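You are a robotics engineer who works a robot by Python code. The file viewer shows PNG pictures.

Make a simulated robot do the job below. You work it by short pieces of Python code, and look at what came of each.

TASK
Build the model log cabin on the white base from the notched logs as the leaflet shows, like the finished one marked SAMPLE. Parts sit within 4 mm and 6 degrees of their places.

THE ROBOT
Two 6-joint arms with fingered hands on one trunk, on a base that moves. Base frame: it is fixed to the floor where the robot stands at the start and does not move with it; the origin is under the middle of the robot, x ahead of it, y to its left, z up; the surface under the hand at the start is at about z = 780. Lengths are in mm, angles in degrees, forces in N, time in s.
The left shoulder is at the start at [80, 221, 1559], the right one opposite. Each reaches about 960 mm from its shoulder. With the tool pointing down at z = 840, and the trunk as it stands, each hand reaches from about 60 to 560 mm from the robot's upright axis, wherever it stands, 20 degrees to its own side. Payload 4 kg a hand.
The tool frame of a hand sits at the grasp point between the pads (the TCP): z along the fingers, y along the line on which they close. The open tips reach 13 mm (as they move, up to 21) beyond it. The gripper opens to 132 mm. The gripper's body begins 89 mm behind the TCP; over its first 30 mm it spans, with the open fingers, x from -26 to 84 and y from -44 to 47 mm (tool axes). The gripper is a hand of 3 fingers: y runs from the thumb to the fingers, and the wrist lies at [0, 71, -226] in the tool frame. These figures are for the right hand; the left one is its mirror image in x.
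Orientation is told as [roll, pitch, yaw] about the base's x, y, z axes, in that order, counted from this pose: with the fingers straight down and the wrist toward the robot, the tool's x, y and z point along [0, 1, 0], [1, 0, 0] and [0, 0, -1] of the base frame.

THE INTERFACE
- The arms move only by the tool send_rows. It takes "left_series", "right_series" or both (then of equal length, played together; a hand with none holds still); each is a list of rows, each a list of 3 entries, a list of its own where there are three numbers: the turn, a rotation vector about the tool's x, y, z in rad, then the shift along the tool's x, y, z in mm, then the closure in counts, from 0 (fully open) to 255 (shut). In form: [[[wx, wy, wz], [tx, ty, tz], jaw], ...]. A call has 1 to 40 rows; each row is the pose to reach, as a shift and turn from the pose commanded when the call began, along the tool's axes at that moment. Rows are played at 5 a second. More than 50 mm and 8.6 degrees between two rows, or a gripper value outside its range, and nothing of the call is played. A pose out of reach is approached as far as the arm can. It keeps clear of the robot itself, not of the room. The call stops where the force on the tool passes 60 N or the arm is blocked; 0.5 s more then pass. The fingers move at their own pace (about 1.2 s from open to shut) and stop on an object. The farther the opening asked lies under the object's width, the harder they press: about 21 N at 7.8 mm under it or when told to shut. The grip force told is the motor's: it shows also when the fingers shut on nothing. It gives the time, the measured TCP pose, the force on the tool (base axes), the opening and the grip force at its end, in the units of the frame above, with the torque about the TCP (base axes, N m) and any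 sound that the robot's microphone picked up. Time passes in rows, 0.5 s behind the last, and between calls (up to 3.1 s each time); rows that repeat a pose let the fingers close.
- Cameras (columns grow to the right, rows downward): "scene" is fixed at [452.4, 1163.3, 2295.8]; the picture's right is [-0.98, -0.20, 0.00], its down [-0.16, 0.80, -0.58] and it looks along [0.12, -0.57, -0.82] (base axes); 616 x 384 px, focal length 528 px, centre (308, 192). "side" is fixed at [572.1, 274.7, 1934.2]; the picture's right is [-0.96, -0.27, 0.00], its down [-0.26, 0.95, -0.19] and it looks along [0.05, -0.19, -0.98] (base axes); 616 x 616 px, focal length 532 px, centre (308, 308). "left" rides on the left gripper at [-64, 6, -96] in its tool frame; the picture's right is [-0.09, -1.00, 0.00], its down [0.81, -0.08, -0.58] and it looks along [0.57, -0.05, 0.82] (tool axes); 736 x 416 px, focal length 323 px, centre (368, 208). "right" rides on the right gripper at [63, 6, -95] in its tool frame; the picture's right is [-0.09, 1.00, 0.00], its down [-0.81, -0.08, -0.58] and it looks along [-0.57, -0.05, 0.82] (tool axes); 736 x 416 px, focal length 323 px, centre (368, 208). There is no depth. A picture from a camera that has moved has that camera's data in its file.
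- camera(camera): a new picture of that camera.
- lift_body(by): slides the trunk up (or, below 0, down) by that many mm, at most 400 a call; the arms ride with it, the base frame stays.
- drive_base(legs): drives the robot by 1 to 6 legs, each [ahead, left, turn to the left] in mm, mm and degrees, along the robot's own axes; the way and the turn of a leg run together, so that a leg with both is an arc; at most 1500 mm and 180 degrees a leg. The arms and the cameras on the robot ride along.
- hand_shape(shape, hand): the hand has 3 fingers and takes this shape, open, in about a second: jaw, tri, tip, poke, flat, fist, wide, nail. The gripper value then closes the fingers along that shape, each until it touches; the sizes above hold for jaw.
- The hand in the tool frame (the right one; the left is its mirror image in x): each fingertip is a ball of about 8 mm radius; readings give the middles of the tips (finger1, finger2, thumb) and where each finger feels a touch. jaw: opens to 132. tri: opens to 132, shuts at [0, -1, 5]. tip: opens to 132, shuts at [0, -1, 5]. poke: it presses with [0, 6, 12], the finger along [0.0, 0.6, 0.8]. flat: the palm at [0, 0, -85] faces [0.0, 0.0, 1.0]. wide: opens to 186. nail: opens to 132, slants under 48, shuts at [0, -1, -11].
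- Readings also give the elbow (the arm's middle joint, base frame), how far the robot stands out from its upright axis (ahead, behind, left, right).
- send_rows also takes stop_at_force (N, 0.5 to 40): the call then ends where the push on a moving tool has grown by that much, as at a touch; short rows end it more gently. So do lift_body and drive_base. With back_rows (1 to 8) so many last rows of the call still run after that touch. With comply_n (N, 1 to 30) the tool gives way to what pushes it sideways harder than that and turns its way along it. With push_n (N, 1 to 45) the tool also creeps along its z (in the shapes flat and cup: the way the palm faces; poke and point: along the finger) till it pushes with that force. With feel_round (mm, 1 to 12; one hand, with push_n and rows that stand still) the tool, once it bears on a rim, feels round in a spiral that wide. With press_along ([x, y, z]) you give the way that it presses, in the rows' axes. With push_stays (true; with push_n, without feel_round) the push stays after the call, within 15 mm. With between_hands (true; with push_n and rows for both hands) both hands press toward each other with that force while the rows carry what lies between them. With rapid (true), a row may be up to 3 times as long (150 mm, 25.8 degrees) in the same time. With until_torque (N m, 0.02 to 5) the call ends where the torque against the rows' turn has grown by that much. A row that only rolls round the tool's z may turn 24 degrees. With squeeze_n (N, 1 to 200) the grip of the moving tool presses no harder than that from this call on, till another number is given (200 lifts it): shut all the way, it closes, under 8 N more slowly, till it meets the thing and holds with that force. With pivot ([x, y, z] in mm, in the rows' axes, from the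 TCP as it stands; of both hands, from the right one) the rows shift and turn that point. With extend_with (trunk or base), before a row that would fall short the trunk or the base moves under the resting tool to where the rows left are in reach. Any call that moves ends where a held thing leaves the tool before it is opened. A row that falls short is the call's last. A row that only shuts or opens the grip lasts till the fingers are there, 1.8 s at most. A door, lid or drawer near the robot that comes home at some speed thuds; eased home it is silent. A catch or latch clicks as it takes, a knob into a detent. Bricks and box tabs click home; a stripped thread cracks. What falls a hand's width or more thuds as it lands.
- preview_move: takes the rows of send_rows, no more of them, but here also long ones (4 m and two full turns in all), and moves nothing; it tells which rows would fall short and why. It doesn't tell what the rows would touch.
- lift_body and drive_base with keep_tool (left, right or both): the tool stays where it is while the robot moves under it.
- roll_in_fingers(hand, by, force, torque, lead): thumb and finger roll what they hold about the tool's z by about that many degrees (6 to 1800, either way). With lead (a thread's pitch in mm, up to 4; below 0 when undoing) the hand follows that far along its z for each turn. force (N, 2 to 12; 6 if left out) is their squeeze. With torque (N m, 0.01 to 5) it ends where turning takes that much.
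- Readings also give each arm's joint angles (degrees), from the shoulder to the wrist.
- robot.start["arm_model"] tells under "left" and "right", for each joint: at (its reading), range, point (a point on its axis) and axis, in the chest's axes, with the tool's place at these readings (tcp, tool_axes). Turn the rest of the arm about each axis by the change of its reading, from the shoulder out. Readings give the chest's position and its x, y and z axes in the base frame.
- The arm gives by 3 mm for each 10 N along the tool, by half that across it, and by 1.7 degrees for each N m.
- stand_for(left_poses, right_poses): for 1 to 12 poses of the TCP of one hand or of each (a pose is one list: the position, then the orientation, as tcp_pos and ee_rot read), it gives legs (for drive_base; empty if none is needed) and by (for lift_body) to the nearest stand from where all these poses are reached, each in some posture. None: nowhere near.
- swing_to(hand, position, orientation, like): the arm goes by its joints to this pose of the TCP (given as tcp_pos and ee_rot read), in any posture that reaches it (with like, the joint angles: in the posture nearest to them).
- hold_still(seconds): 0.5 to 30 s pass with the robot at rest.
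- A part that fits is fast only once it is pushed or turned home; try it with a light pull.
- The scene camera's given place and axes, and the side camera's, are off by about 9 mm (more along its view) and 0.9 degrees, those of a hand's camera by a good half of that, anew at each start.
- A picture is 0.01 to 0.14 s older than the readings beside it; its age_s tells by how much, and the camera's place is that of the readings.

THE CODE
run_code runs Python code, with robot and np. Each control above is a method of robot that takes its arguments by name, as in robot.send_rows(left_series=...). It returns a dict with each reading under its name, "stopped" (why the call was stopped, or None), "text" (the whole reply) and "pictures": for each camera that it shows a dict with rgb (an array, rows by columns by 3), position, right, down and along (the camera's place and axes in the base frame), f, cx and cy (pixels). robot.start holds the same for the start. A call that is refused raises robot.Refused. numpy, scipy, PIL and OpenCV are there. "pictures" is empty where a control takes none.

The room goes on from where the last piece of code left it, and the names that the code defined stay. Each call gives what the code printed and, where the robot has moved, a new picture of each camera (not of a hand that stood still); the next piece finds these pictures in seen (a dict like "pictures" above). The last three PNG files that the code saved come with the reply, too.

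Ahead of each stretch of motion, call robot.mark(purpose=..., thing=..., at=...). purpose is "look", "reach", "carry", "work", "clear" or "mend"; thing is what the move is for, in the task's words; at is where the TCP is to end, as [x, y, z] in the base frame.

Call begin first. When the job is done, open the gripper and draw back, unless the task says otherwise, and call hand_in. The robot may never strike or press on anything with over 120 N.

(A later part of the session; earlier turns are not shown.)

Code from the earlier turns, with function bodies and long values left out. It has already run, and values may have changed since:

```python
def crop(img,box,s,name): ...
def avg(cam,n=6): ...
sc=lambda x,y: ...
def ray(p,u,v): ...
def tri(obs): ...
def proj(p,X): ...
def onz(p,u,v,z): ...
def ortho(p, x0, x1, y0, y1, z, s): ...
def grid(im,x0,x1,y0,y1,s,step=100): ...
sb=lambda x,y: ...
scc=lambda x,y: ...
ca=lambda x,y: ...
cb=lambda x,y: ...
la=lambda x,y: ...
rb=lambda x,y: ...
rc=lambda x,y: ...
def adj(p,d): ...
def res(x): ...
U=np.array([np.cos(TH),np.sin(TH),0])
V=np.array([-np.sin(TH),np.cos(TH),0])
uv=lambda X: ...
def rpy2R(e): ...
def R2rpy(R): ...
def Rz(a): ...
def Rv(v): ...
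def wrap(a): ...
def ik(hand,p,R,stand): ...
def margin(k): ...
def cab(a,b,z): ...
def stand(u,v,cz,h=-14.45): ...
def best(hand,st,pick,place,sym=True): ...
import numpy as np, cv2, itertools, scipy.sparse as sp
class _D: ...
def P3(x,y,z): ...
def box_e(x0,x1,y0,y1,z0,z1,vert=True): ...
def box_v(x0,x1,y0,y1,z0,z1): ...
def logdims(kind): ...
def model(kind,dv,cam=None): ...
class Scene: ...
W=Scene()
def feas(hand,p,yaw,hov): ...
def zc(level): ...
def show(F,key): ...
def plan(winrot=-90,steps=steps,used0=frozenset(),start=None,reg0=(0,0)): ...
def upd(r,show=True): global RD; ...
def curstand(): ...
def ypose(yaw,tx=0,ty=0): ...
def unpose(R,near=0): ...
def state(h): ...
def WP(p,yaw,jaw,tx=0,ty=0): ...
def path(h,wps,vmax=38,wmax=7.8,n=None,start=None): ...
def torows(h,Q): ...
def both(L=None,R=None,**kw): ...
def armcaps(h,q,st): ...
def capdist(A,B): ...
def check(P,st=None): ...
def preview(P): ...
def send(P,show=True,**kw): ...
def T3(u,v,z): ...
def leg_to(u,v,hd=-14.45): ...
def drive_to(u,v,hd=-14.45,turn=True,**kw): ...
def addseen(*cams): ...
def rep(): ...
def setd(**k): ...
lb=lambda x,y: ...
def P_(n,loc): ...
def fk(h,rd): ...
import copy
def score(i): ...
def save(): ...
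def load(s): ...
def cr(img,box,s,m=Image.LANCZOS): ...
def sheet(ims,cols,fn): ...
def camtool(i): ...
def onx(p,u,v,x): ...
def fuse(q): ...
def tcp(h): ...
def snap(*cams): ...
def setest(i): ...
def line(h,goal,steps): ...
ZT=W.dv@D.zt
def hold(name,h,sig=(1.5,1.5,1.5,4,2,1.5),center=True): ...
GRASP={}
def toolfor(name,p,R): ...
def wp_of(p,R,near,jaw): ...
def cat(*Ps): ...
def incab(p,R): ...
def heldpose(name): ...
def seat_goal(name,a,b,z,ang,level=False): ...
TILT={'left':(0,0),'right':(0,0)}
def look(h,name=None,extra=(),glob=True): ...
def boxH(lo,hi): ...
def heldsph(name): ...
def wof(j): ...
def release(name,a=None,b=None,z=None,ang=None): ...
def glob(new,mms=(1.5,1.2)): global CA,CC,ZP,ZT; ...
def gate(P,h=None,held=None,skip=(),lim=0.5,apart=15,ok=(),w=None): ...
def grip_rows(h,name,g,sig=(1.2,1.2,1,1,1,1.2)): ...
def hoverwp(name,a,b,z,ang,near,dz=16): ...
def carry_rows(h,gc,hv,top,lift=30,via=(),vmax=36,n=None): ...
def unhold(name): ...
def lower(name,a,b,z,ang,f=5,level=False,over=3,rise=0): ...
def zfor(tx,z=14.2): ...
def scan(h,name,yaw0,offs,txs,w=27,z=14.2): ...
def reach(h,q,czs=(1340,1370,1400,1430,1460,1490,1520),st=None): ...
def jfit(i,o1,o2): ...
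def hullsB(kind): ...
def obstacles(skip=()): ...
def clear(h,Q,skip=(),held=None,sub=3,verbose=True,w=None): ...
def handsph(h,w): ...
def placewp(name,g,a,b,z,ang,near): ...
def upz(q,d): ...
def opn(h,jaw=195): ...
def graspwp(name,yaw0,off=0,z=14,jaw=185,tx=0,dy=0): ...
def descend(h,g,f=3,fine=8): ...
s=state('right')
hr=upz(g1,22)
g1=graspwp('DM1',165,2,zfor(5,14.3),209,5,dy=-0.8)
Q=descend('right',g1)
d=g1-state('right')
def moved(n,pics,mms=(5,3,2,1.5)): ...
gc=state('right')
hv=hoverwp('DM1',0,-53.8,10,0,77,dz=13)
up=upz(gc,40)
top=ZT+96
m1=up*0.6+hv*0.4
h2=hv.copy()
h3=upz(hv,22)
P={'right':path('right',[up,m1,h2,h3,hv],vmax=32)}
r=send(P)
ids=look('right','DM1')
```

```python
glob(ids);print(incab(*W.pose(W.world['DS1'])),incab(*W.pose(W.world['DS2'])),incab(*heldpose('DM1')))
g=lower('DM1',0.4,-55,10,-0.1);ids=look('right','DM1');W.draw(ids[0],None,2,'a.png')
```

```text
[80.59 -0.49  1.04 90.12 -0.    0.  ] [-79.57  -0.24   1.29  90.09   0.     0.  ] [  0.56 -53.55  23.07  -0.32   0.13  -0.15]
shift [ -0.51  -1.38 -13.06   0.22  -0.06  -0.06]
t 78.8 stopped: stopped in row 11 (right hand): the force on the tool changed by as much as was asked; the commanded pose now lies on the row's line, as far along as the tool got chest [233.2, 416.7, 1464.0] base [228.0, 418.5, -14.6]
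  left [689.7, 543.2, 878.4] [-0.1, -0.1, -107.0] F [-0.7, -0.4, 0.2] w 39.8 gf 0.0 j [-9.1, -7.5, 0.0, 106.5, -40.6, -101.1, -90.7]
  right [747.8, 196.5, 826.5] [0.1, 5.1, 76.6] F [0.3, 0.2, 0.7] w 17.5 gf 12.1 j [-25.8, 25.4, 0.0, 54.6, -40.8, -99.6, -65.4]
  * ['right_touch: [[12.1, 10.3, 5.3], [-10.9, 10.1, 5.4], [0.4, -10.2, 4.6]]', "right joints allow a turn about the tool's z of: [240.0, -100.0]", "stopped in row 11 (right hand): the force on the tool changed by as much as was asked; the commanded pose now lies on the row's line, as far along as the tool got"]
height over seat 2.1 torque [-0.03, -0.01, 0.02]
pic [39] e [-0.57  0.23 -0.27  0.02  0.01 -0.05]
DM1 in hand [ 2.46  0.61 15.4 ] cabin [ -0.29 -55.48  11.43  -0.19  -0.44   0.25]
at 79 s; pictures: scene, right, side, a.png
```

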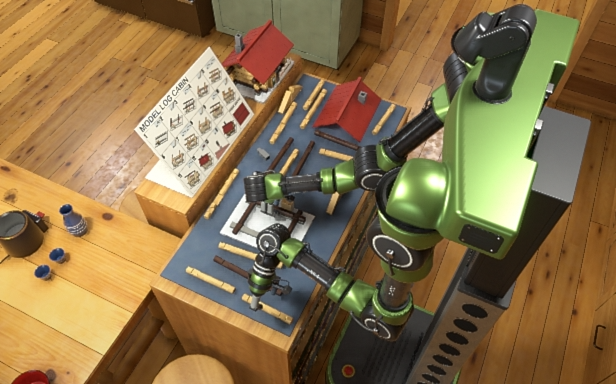

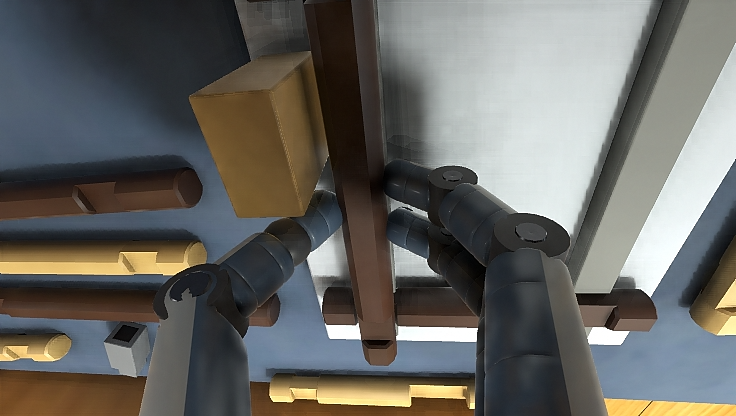

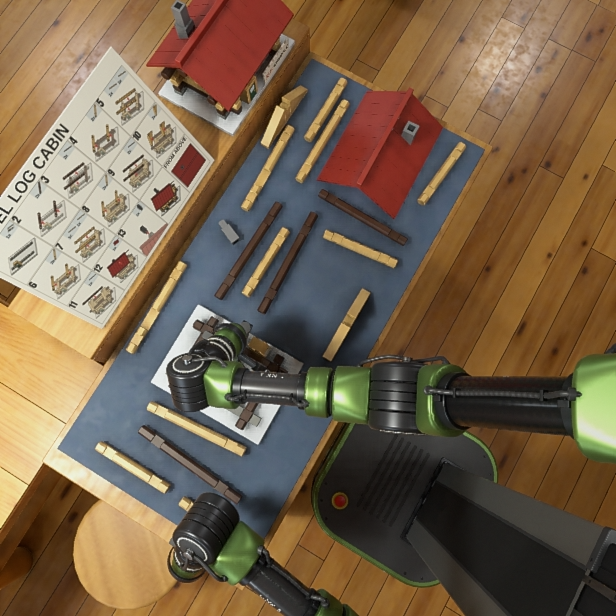

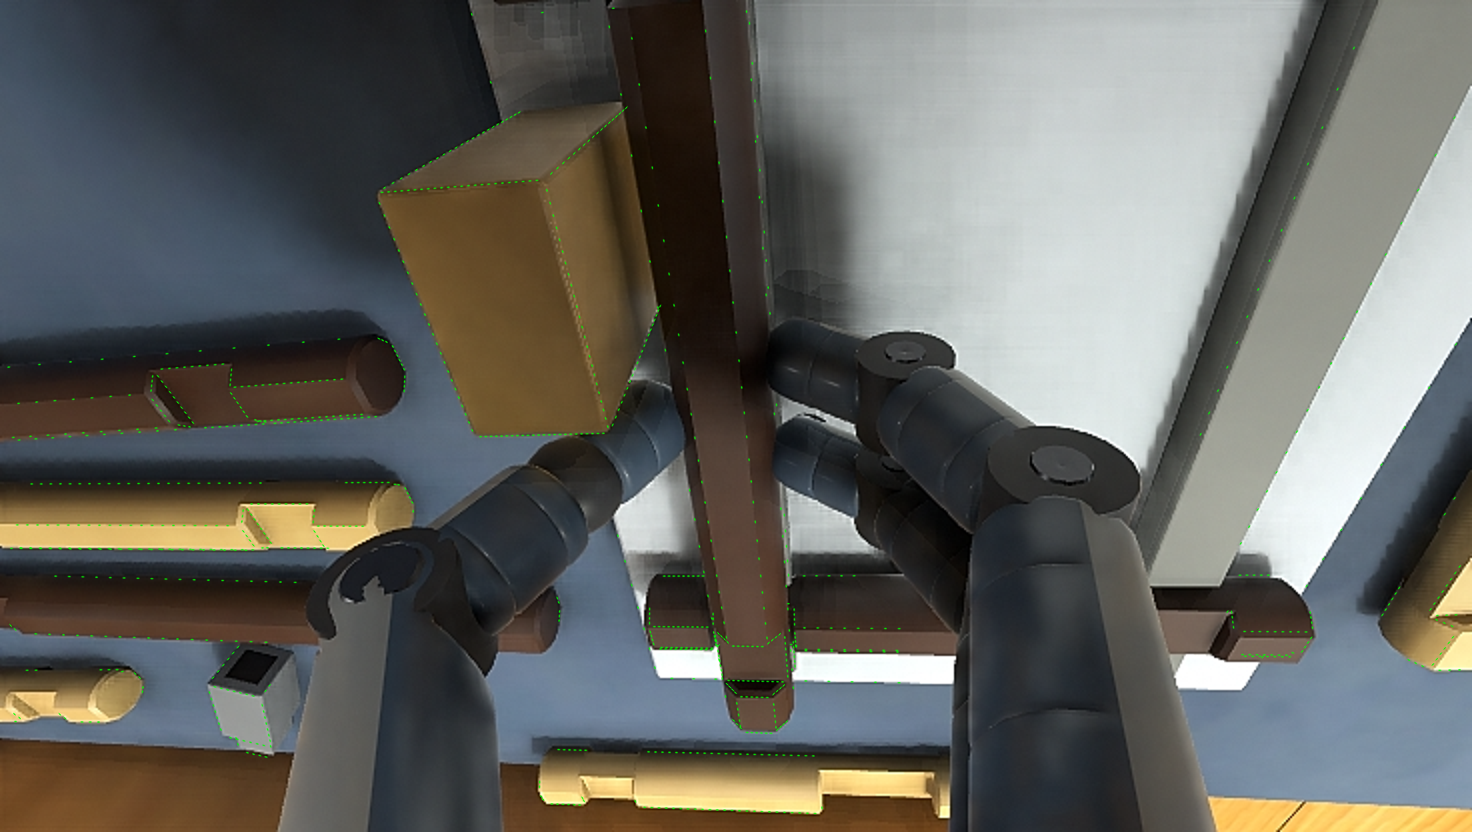

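```python
glob(ids);release('DM1',z=10.8)
op=opn('right',197);g2=graspwp('DM2',74,49,zfor(5,14.3),208,5,dy=-0.8);clear('right',g2)
hr=upz(g2,24);up=upz(op,48);m1=WP(T3(630,220,ZT+100),76,200,5);m2=upz(hr,40);m2[:3]+=25*V
P={'right':np.vstack([op,path('right',[up,m1,m2,hr],start=op)])};gate(P)
robot.mark(purpose='reach',thing='second dark medium log',at=g2[:3].tolist())
r=send(P);ids=look('right',extra=('side',));glob(ids);W.draw(ids[0],None,2.2,'a.png');print(r['right_fingertips'],incab(*W.pose(W.world['DM1'])))
```

```text
clear [('table', 1.0, 0.0), ('DM2', 1.3, 0.0), ('ROOF', 1.7, 0.0), ('LS4', 7.8, 0.0)]
rows 15 arms apart 85 {'right': (np.float64(7.7), 3, 8, [-24.0, 1.0, 89.0, -43.0, -74.0, -106.0])}
clear [('DM1', 4.7, 0.0), ('BASE', 8.4, 0.0), ('ROOF', 12.6, 14.0), ('DM2', 13.7, 14.0), ('table', 21.9, 0.0), ('LS4', 25.4, 14.0)]
t 83.8 stopped: None chest [231.6, 415.9, 1464.8] base [228.0, 418.5, -14.6]
  left [689.6, 542.3, 879.6] [-0.1, 0.0, -107.0] F [-0.2, 0.1, -0.3] w 39.8 gf 0.1 j [-9.1, -7.5, 0.0, 106.4, -40.6, -101.0, -90.7]
  right [526.6, -145.0, 827.3] [0.1, 4.8, 74.4] F [0.6, -1.3, -0.5] w 25.5 gf 0.0 j [24.0, 0.7, 0.0, 88.4, -42.6, -73.3, -106.1]
  * ["right joints allow a turn about the tool's z of: [70.0, -50.0]"]
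pic [40, 41] e [ 0.12  0.13 -0.76 -0.12  0.07 -0.04]
[[11.3, 21.1, 4.1], [-12.1, 20.7, 5.1], [0.4, -21.9, 3.6]] [ -0.63 -55.67  10.78  -0.12   0.     0.  ]
at 84 s; pictures: scene, right, side, a.png
```

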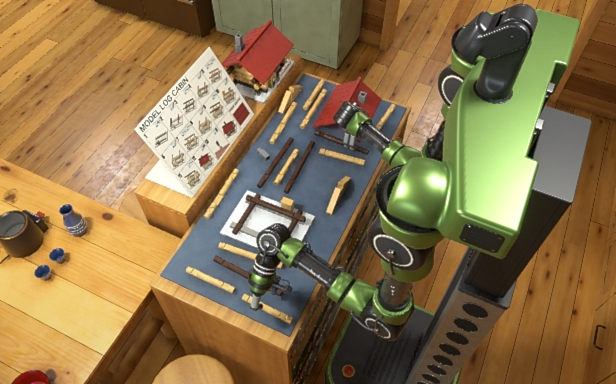

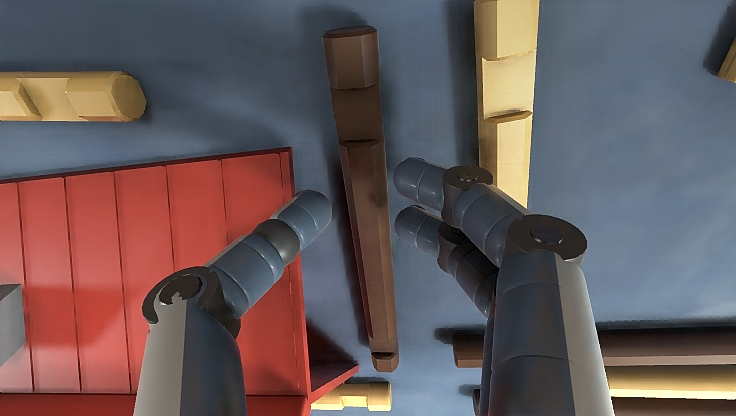

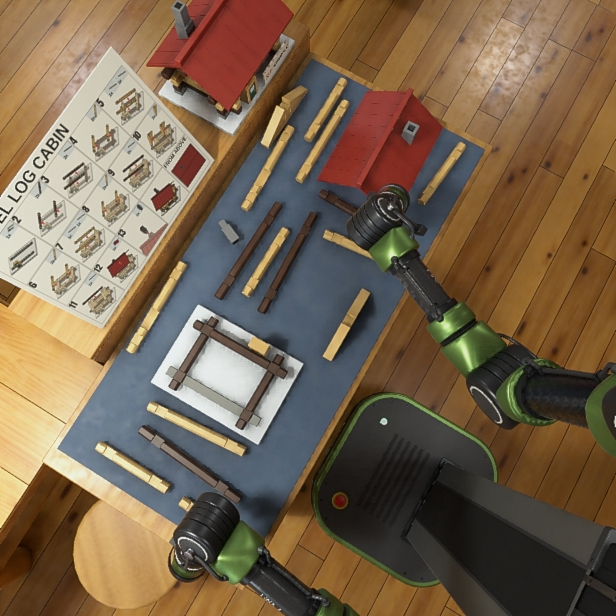

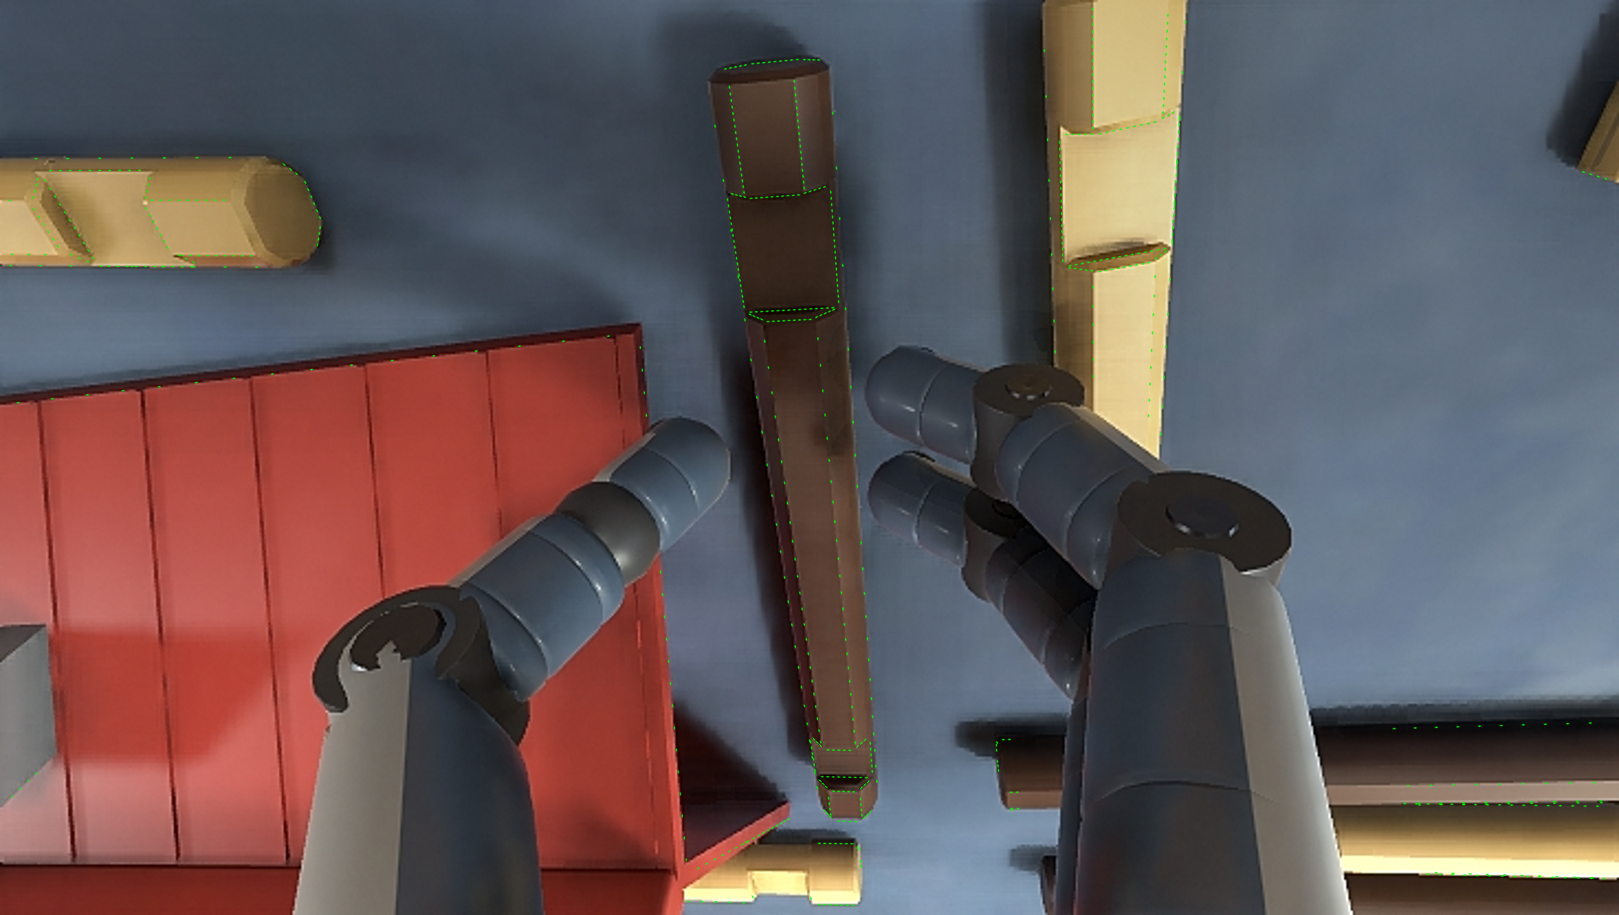

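```python
def take(h,name,g,sq=12,f=4,tol=1.3,sig=(1.2,2,1,2,1.5,1.2),draw=True):
    Q=descend(h,g);clear(h,Q);print('shift',(g-state(h))[:6].round(1))
    r=send({h:Q},stop_at_force=f);ids=look(h);d=g-state(h);print('left to go',d[:6].round(1))
    if abs(d[2])<tol and np.hypot(d[0],d[1])<2.5:
        r=send({h:opn(h,255)[None]},squeeze_n=sq)
        GRASP[h]=tcp(h);hold(name,h,sig=sig);TILT[h]=tuple(g[4:6]);ids=look(h,name)
    if draw:W.draw(ids[0],None,2,'a.png')
    return ids
g2=graspwp('DM2',74,49,zfor(5,14.3),208,5,dy=-0.8)
ids=take('right','DM2',g2,sq=16)
```

```text
clear [('table', 1.0, 7.0), ('DM2', 1.3, 7.0), ('ROOF', 1.4, 7.0), ('LS4', 7.9, 7.0)]
shift [ -0.7   0.1 -21.9  -0.2   0.1  -0.1]
t 85.8 stopped: None chest [231.6, 415.9, 1464.8] base [228.0, 418.5, -14.6]
  left [689.6, 542.3, 879.7] [-0.1, 0.0, -107.0] F [0.0, 0.2, 0.5] w 39.8 gf 0.0 j [-9.1, -7.5, 0.0, 106.5, -40.6, -101.0, -90.7]
  right [528.5, -143.9, 804.8] [0.1, 4.8, 74.4] F [0.1, 0.4, 0.3] w 25.5 gf 0.0 j [24.0, 1.3, 0.0, 84.0, -43.5, -70.6, -103.5]
  * ["right joints allow a turn about the tool's z of: [90.0, -50.0]"]
pic [42] e [-0.18 -0.8  -0.02 -0.09 -0.04  0.01]
left to go [-1.5  0.2 -0.5 -0.2  0.1 -0. ]
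t 86.8 stopped: None chest [231.6, 415.9, 1464.8] base [228.0, 418.5, -14.6]
  left [689.6, 542.3, 879.6] [-0.1, 0.0, -107.0] F [-0.2, -0.6, 0.2] w 39.8 gf 0.1 j [-9.1, -7.5, 0.0, 106.4, -40.6, -101.0, -90.7]
  right [528.3, -143.8, 804.7] [0.1, 4.8, 74.4] F [-0.8, 0.5, 1.2] w 15.0 gf 16.0 j [24.0, 1.3, 0.0, 84.1, -43.5, -70.6, -103.5]
  * ['left_mean force: [0.0, -0.21, 0.1]', 'right_mean force: [0.18, -0.08, 0.47]', 'right_touch: [[11.7, 10.6, 6.6], [-11.7, 11.3, 5.9], [-0.2, -9.1, 5.4]]', "right joints allow a turn about the tool's z of: [90.0, -50.0]"]
pic [43] e [-0.35 -0.71  0.02 -0.09 -0.05  0.02]
DM2 in hand [-47.26   0.57  15.84] cabin [-8.4750e+01 -4.3879e+02 -9.7400e+00  1.7702e+02  9.0000e-02  5.0000e-01]
at 87 s; pictures: scene, right, side, a.png
```

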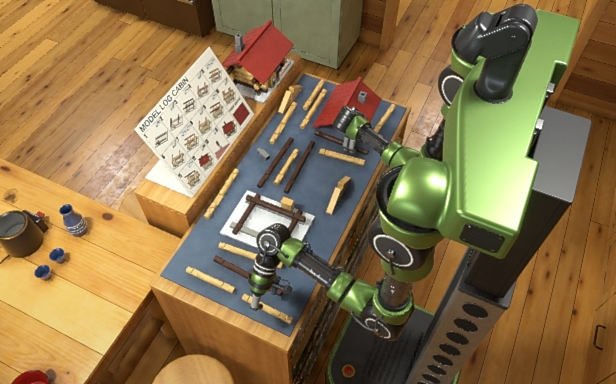

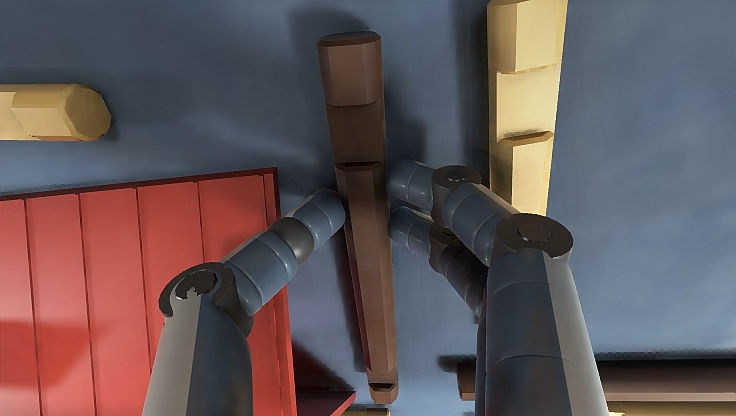

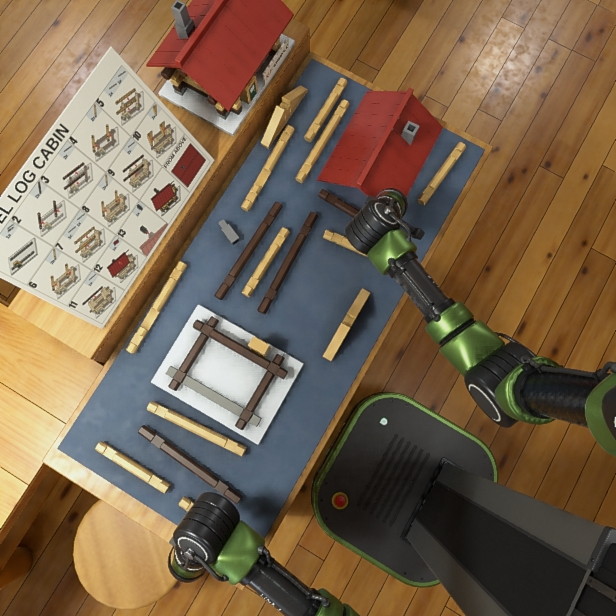

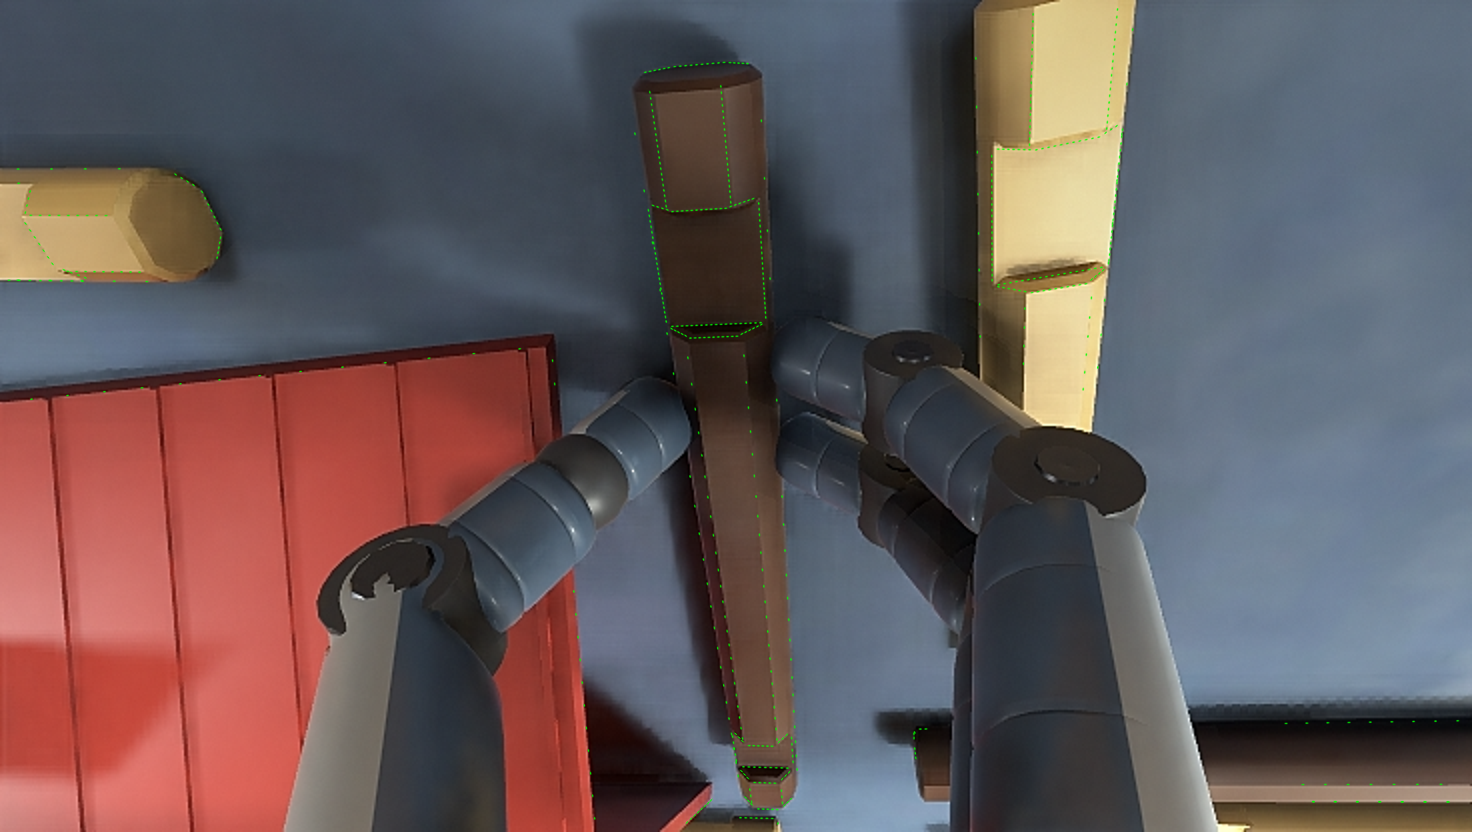

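```python
gc=state('right');hv=hoverwp('DM2',0.3,55,10.8,180,77,dz=13);hv[4:6]=5,0;print(hv.round(1))
up=upz(gc,40);up[:3]+=6*V;m1=WP(T3(580,170,ZT+96),75,255,5);m2=WP(T3(615,370,ZT+96),76,255,5);h3=upz(hv,20);h3[:3]-=8*V
pl=WP(T3(560,850,885),-107,180)
P=both([pl],[up,m1,m2,h3,hv],vmax=36);n=len(P['right']);ql=path('left',[pl],n=n-8);P['left']=np.vstack([ql,np.tile(pl,(n-len(ql),1))]);gate(P,'right','DM2',apart=30);preview(P)
robot.mark(purpose='carry',thing='second dark medium log',at=hv[:3].tolist())
r=send(P);ids=look('right','DM2');W.draw(ids[0],None,2.2,'a.png')
```

```text
[724.3 313.8 838.8  77.3   5.    0.  255. ]
rows 17 arms apart 97 {'left': (np.float64(14.1), 0, 3, [16.0, -1.0, 102.0, 38.0, -87.0, 110.0]), 'right': (np.float64(1.1), 13, 9, [39.0, 28.0, 53.0, -37.0, -108.0, -57.0])}
clear []
clear [('*DS2', 7.6, 16.0), ('*DS1', 7.7, 16.0), ('ROOF', 12.4, 0.0), ('DS2', 12.8, 16.0), ('*BASE', 12.9, 16.0), ('BASE', 15.8, 16.0), ('*ROOF', 16.0, 0.0)]
every row is in reach
left fingertips at the last pose, as now bent (base frame): [[735.0, 662.0, 878.0], [758.0, 655.0, 878.0], [763.0, 712.0, 879.0]]
right fingertips at the last pose, as now bent (base frame): [[718.0, 332.0, 832.0], [741.0, 325.0, 832.0], [722.0, 298.0, 836.0]]
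t 91.6 stopped: None chest [232.8, 417.1, 1464.9] base [228.0, 418.5, -14.6]
  left [754.4, 684.7, 883.2] [-0.1, -0.1, -107.0] F [-0.5, 0.3, 0.1] w 39.8 gf 0.1 j [15.8, -1.9, 0.0, 101.7, -37.7, -86.0, -110.2]
  right [725.2, 310.1, 839.1] [-0.2, 5.2, 76.9] F [0.1, -0.2, -1.1] w 15.1 gf 16.4 j [-38.4, 27.2, 0.0, 53.9, -36.8, -107.9, -56.2]
  * ['right_touch: [[10.8, 11.3, 4.4], [-10.9, 10.1, 6.4], [0.2, -9.6, 4.9]]', "left joints allow a turn about the tool's z of: [50.0, -40.0]", "right joints allow a turn about the tool's z of: [20.0, -110.0]"]
pic [44] e [-0.33 -0.26 -0.36  0.03 -0.08  0.02]
DM2 in hand [-47.41   1.21  15.79] cabin [1.6700e+00 5.1490e+01 2.4100e+01 1.7995e+02 3.7000e-01 8.0000e-02]
at 92 s; pictures: scene, right, left, side, a.png
```

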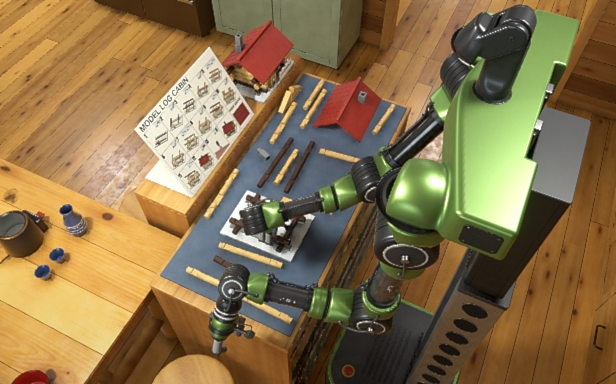

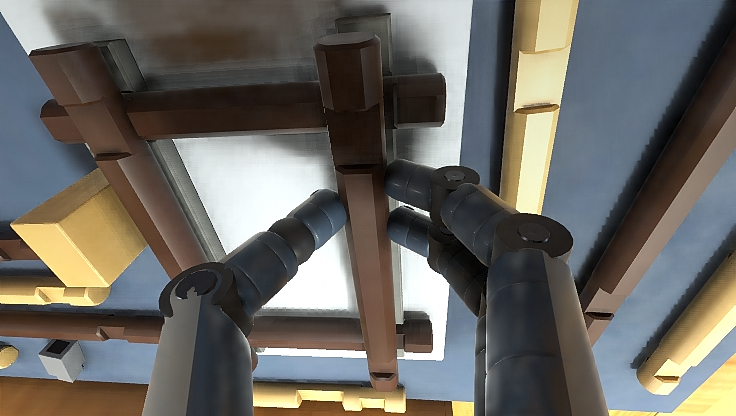

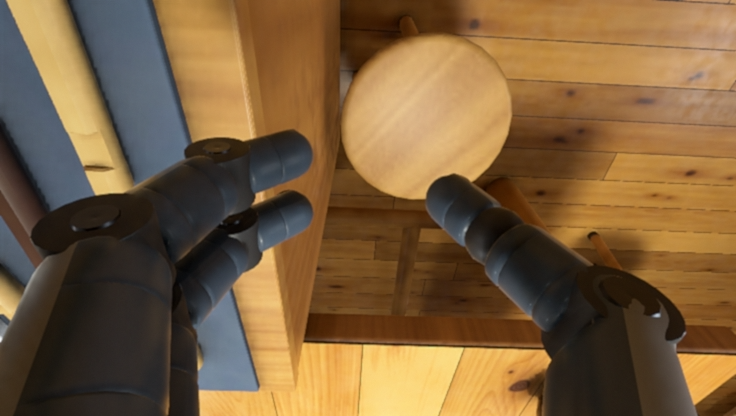

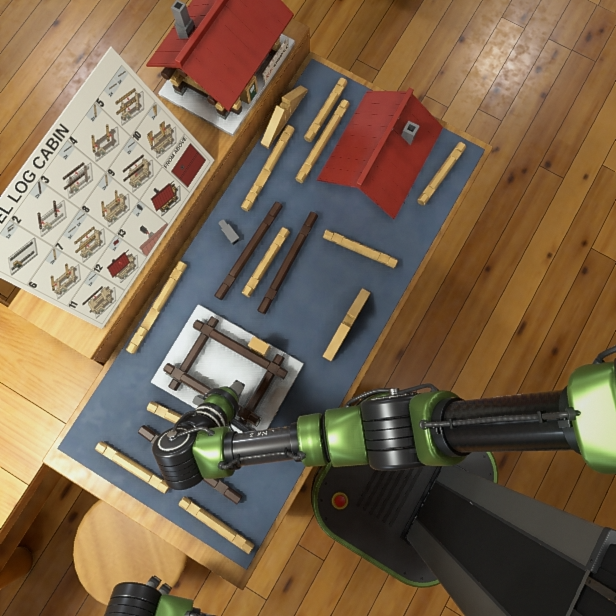

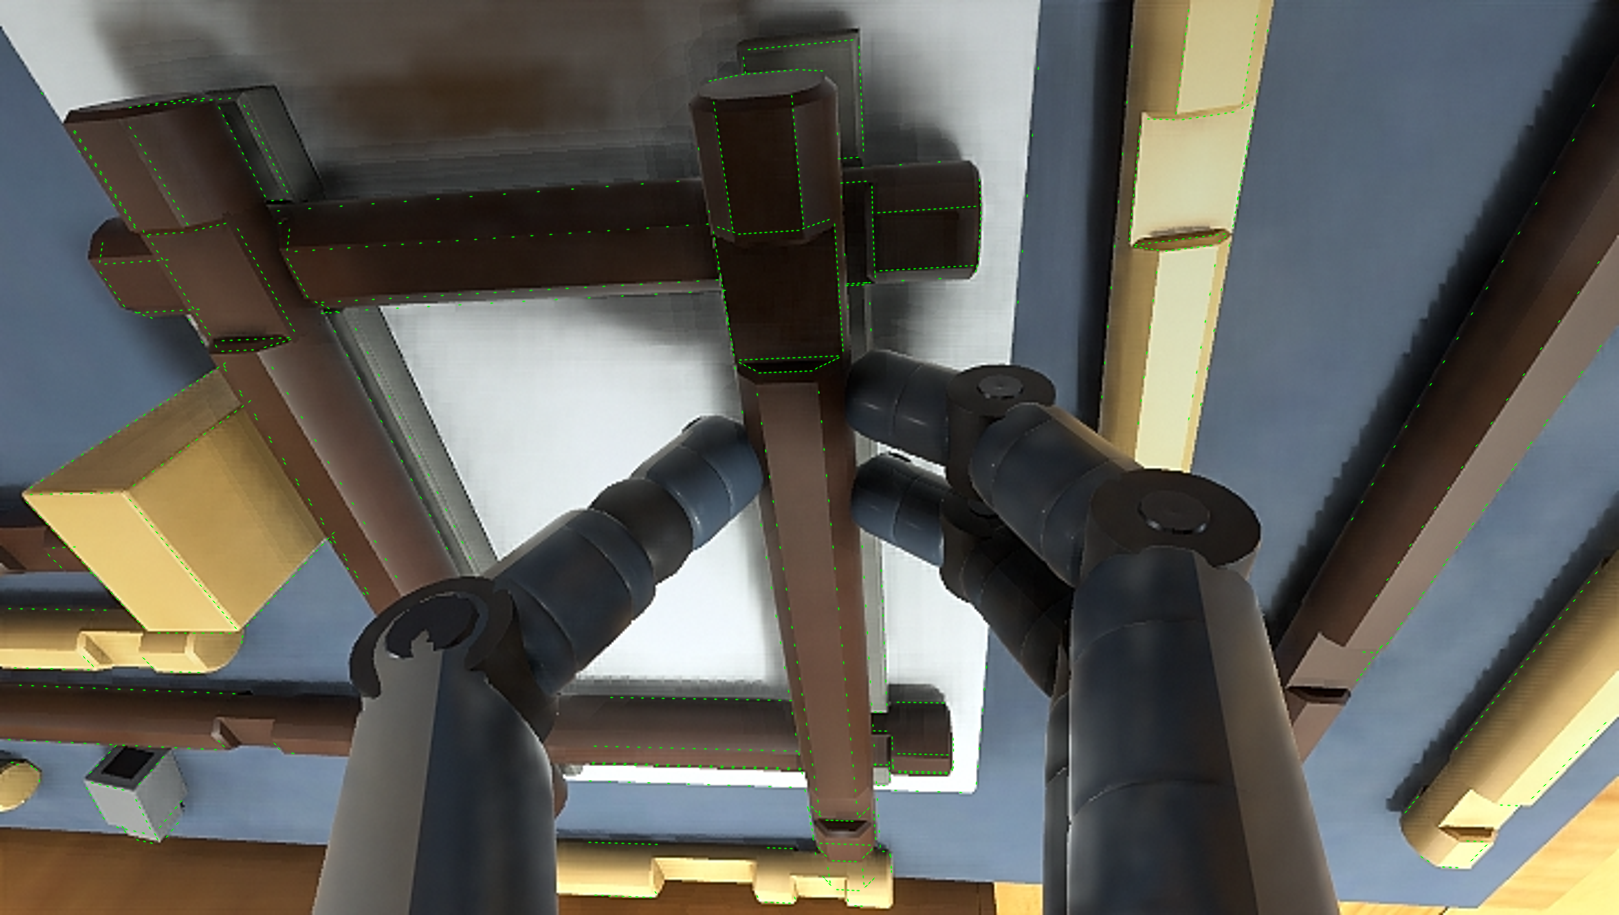

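```python
def refit_held(name,i,pitches=(-8,-6,-4,-2,0,2,4,6,8),sig=(2,1.5,1.5,2,6,1.5)):
    k=W.world[name];I=W.inst[k];p0,R0_=I['p0'].copy(),I['R0'].copy();best_=None;c=np.array([0,0,4.6])
    for d in pitches:
        G=Rv(np.radians([0,d,0]));I['p']=c+G@(p0-c);I['R']=G@R0_;I['p0'],I['R0']=I['p'].copy(),I['R'].copy();I['sig']=sig;W.pics[i]['e'][:]=0
        W.fit([i],mms=(2,1.5,1.2),cams=False,dims=False,free=[k]);q=W.pics[i];W.match(i,1.2);r_=W.lin(q)[0];m=q['m']['K']==k;sc_=(q['m']['W']*np.exp(-(r_/0.8)**2))[m].sum()
        if best_ is None or sc_>best_[0]:best_=(sc_,d,copy.deepcopy(I),q['e'].copy())
        print(d,round(sc_),end='; ')
    W.inst[k]=best_[2];W.pics[i]['e']=best_[3];W.match(i,1.2);setest(i);print('\n',name,W.inst[k]['p'].round(2),incab(*heldpose(name)))
W.add('DM2','M',W.inst[W.world['DM2']]['p'],W.inst[W.world['DM2']]['R'],mode='held',hand='right',sig=(2,1.5,1.5,2,6,1.5));W.pics[ids[0]]['world']=dict(W.world)
refit_held('DM2',ids[0],pitches=(-6,-5,-4,-3,-2,2,3,4,5,6));W.draw(ids[0],(250,0,500,416),4,'a.png')
```

```text
-6 57; -5 56; -4 58; -3 57; -2 64; 2 86; 3 89; 4 79; 5 76; 6 70; 
 DM2 [-46.9    1.15  18.02] [  1.22  51.22  21.81 179.48  -2.64  -0.22]
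at 92 s; pictures: a.png
```

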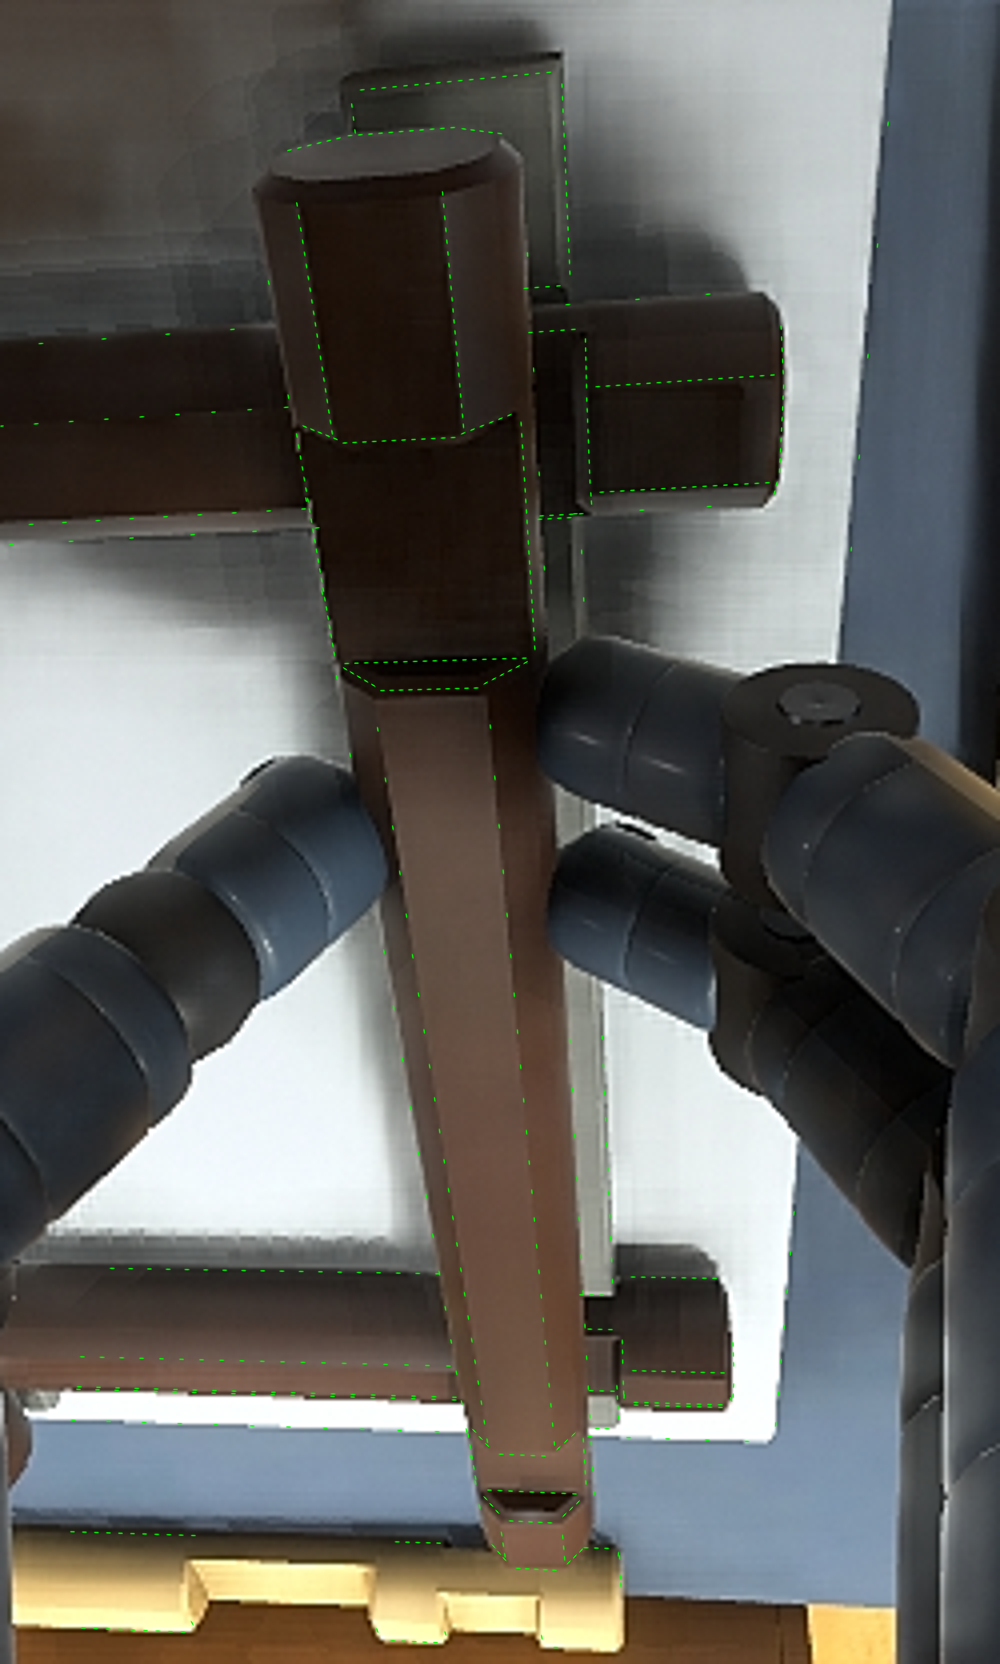

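```python
gq=seat_goal('DM2',0.3,54.8,10.8,180,level=True);reach('right',gq,czs=(1465,));clear('right',gq)
g=lower('DM2',0.3,54.8,10.8,180,level=True,rise=0.5);ids=look('right','DM2');W.draw(ids[0],None,2,'a.png')
```

```text
1465:10(0.94,-105,-53)
clear [('BASE', 2.5, 0.0), ('DS2', 4.1, 0.0), ('table', 21.4, 0.0), ('LL1', 30.7, 0.0)]
shift [ -0.89   3.51 -13.2    0.28   0.25  -2.65]
t 94.3 stopped: stopped in row 11 (right hand): the force on the tool changed by as much as was asked; the commanded pose now lies on the row's line, as far along as the tool got chest [232.8, 416.9, 1464.8] base [228.0, 418.5, -14.6]
  left [754.7, 684.5, 883.1] [-0.1, -0.1, -107.0] F [0.4, 0.7, -0.3] w 39.8 gf 0.1 j [15.8, -1.9, 0.0, 101.7, -37.7, -86.0, -110.2]
  right [724.7, 315.7, 828.7] [-2.7, 5.5, 77.2] F [0.1, -2.1, 0.2] w 15.1 gf 15.8 j [-39.7, 26.7, 0.0, 52.7, -37.4, -105.8, -53.0]
  * ['right_touch: [[12.1, 9.3, 4.9], [-11.7, 9.5, 5.5], [-0.3, -9.4, 4.5]]', "right joints allow a turn about the tool's z of: [230.0, -110.0]", "stopped in row 11 (right hand): the force on the tool changed by as much as was asked; the commanded pose now lies on the row's line, as far along as the tool got"]
height over seat 3.2 torque [-0.01, 0.01, 0.01]
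pic [45] e [-0.39 -0.52 -0.07  0.1  -0.12  0.01]
DM2 in hand [-46.8    0.77  17.56] cabin [  -0.35   56.5    13.82 -179.95   -0.31   -0.51]
at 94 s; pictures: scene, right, side, a.png
```

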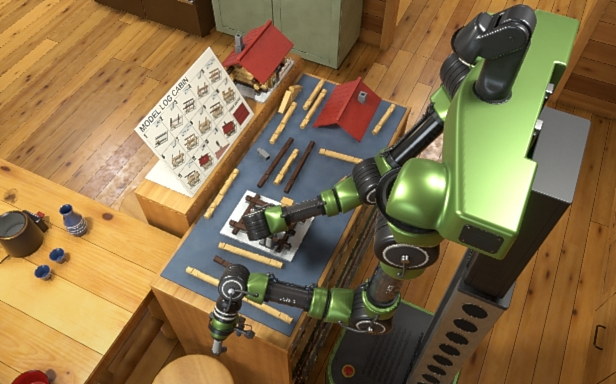

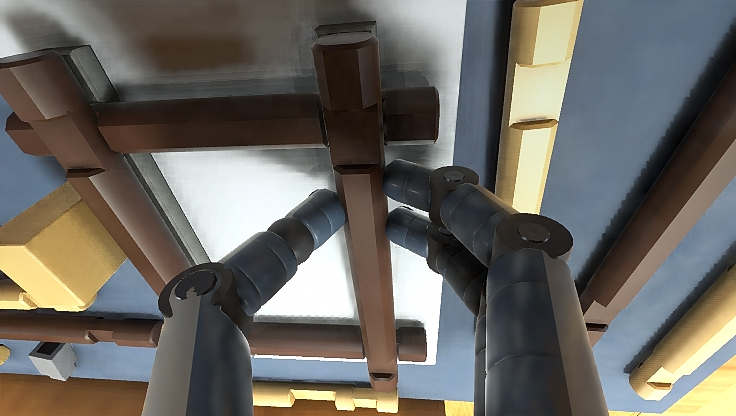

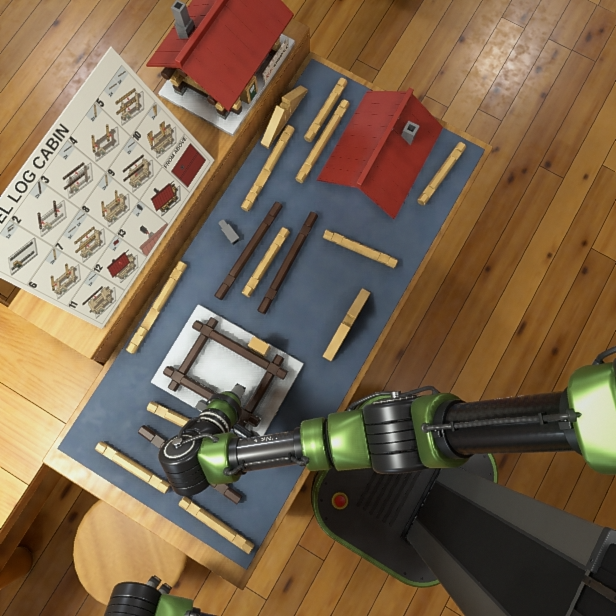

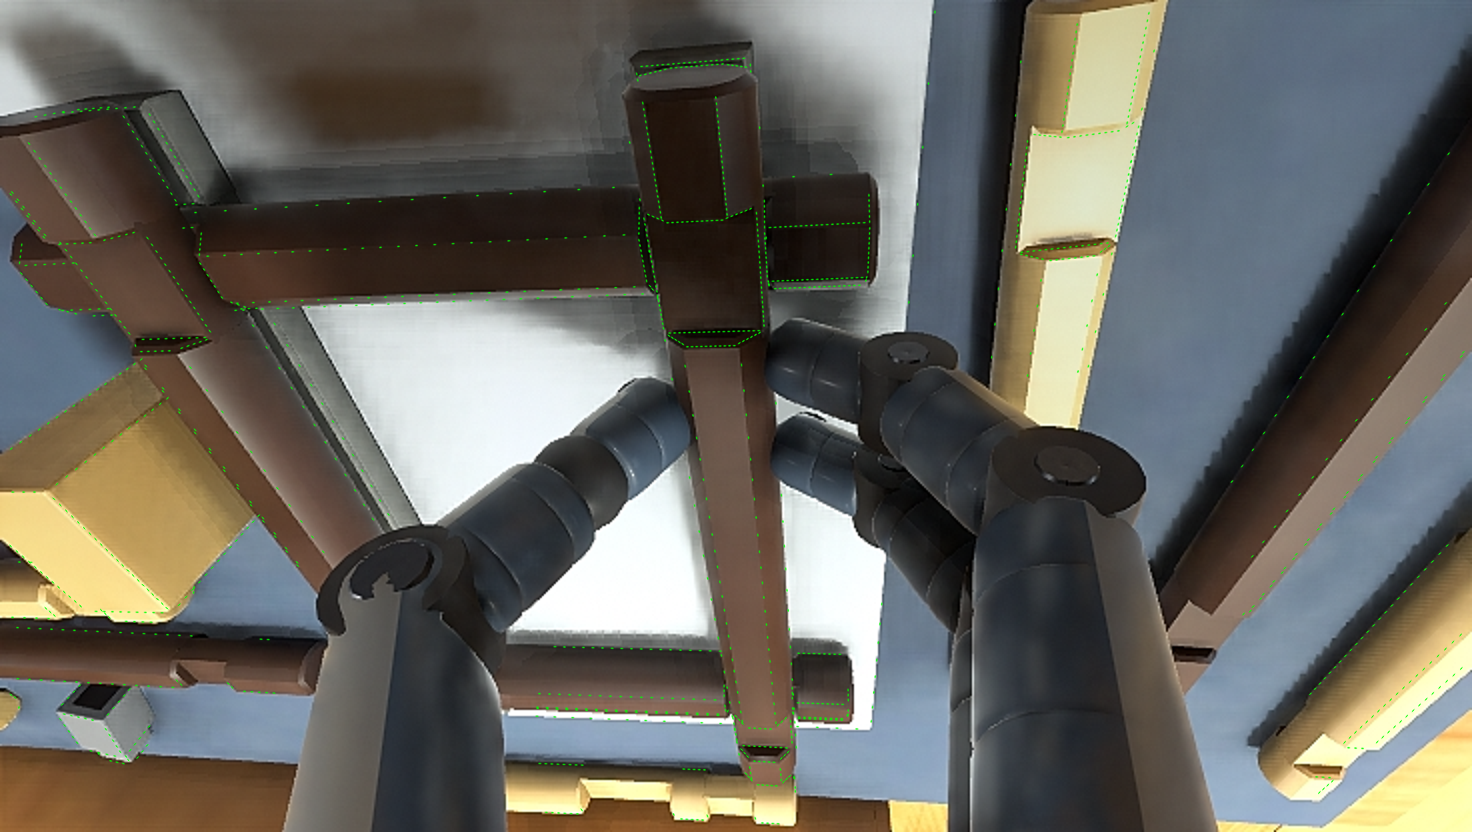

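```python
TILT['right']=tuple(state('right')[4:6])
g=lower('DM2',0.2,55.0,10.8,180,f=6,rise=0.3);ids=look('right','DM2');W.draw(ids[0],None,2,'a.png')
```

```text
shift [ 0.19 -1.5  -3.02 -0.05  0.    0.  ]
t 96.2 stopped: stopped in row 7 (right hand): the force on the tool changed by as much as was asked; the commanded pose now lies on the row's line, as far along as the tool got chest [232.5, 417.5, 1464.8] base [228.0, 418.5, -14.6]
  left [754.5, 684.8, 883.1] [-0.1, -0.1, -107.0] F [-0.3, -0.1, 0.0] w 39.8 gf 0.1 j [15.7, -1.9, 0.0, 101.7, -37.7, -86.1, -110.2]
  right [724.9, 315.6, 828.3] [-2.7, 5.4, 77.2] F [-1.3, 0.6, 1.4] w 15.1 gf 15.9 j [-39.5, 26.7, 0.0, 52.8, -37.5, -105.6, -53.2]
  * ['right_touch: [[12.3, 10.8, 4.8], [-10.4, 9.6, 6.0], [0.0, -9.3, 4.9]]', "right joints allow a turn about the tool's z of: [230.0, -110.0]", "stopped in row 7 (right hand): the force on the tool changed by as much as was asked; the commanded pose now lies on the row's line, as far along as the tool got"]
height over seat 3.1 torque [0.0, 0.01, 0.02]
pic [46] e [-0.31 -0.28 -0.7  -0.06 -0.09 -0.07]
DM2 in hand [-46.57   1.13  17.18] cabin [  0.26  56.18  13.31 179.95  -0.41  -0.48]
at 96 s; pictures: scene, side, a.png
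```

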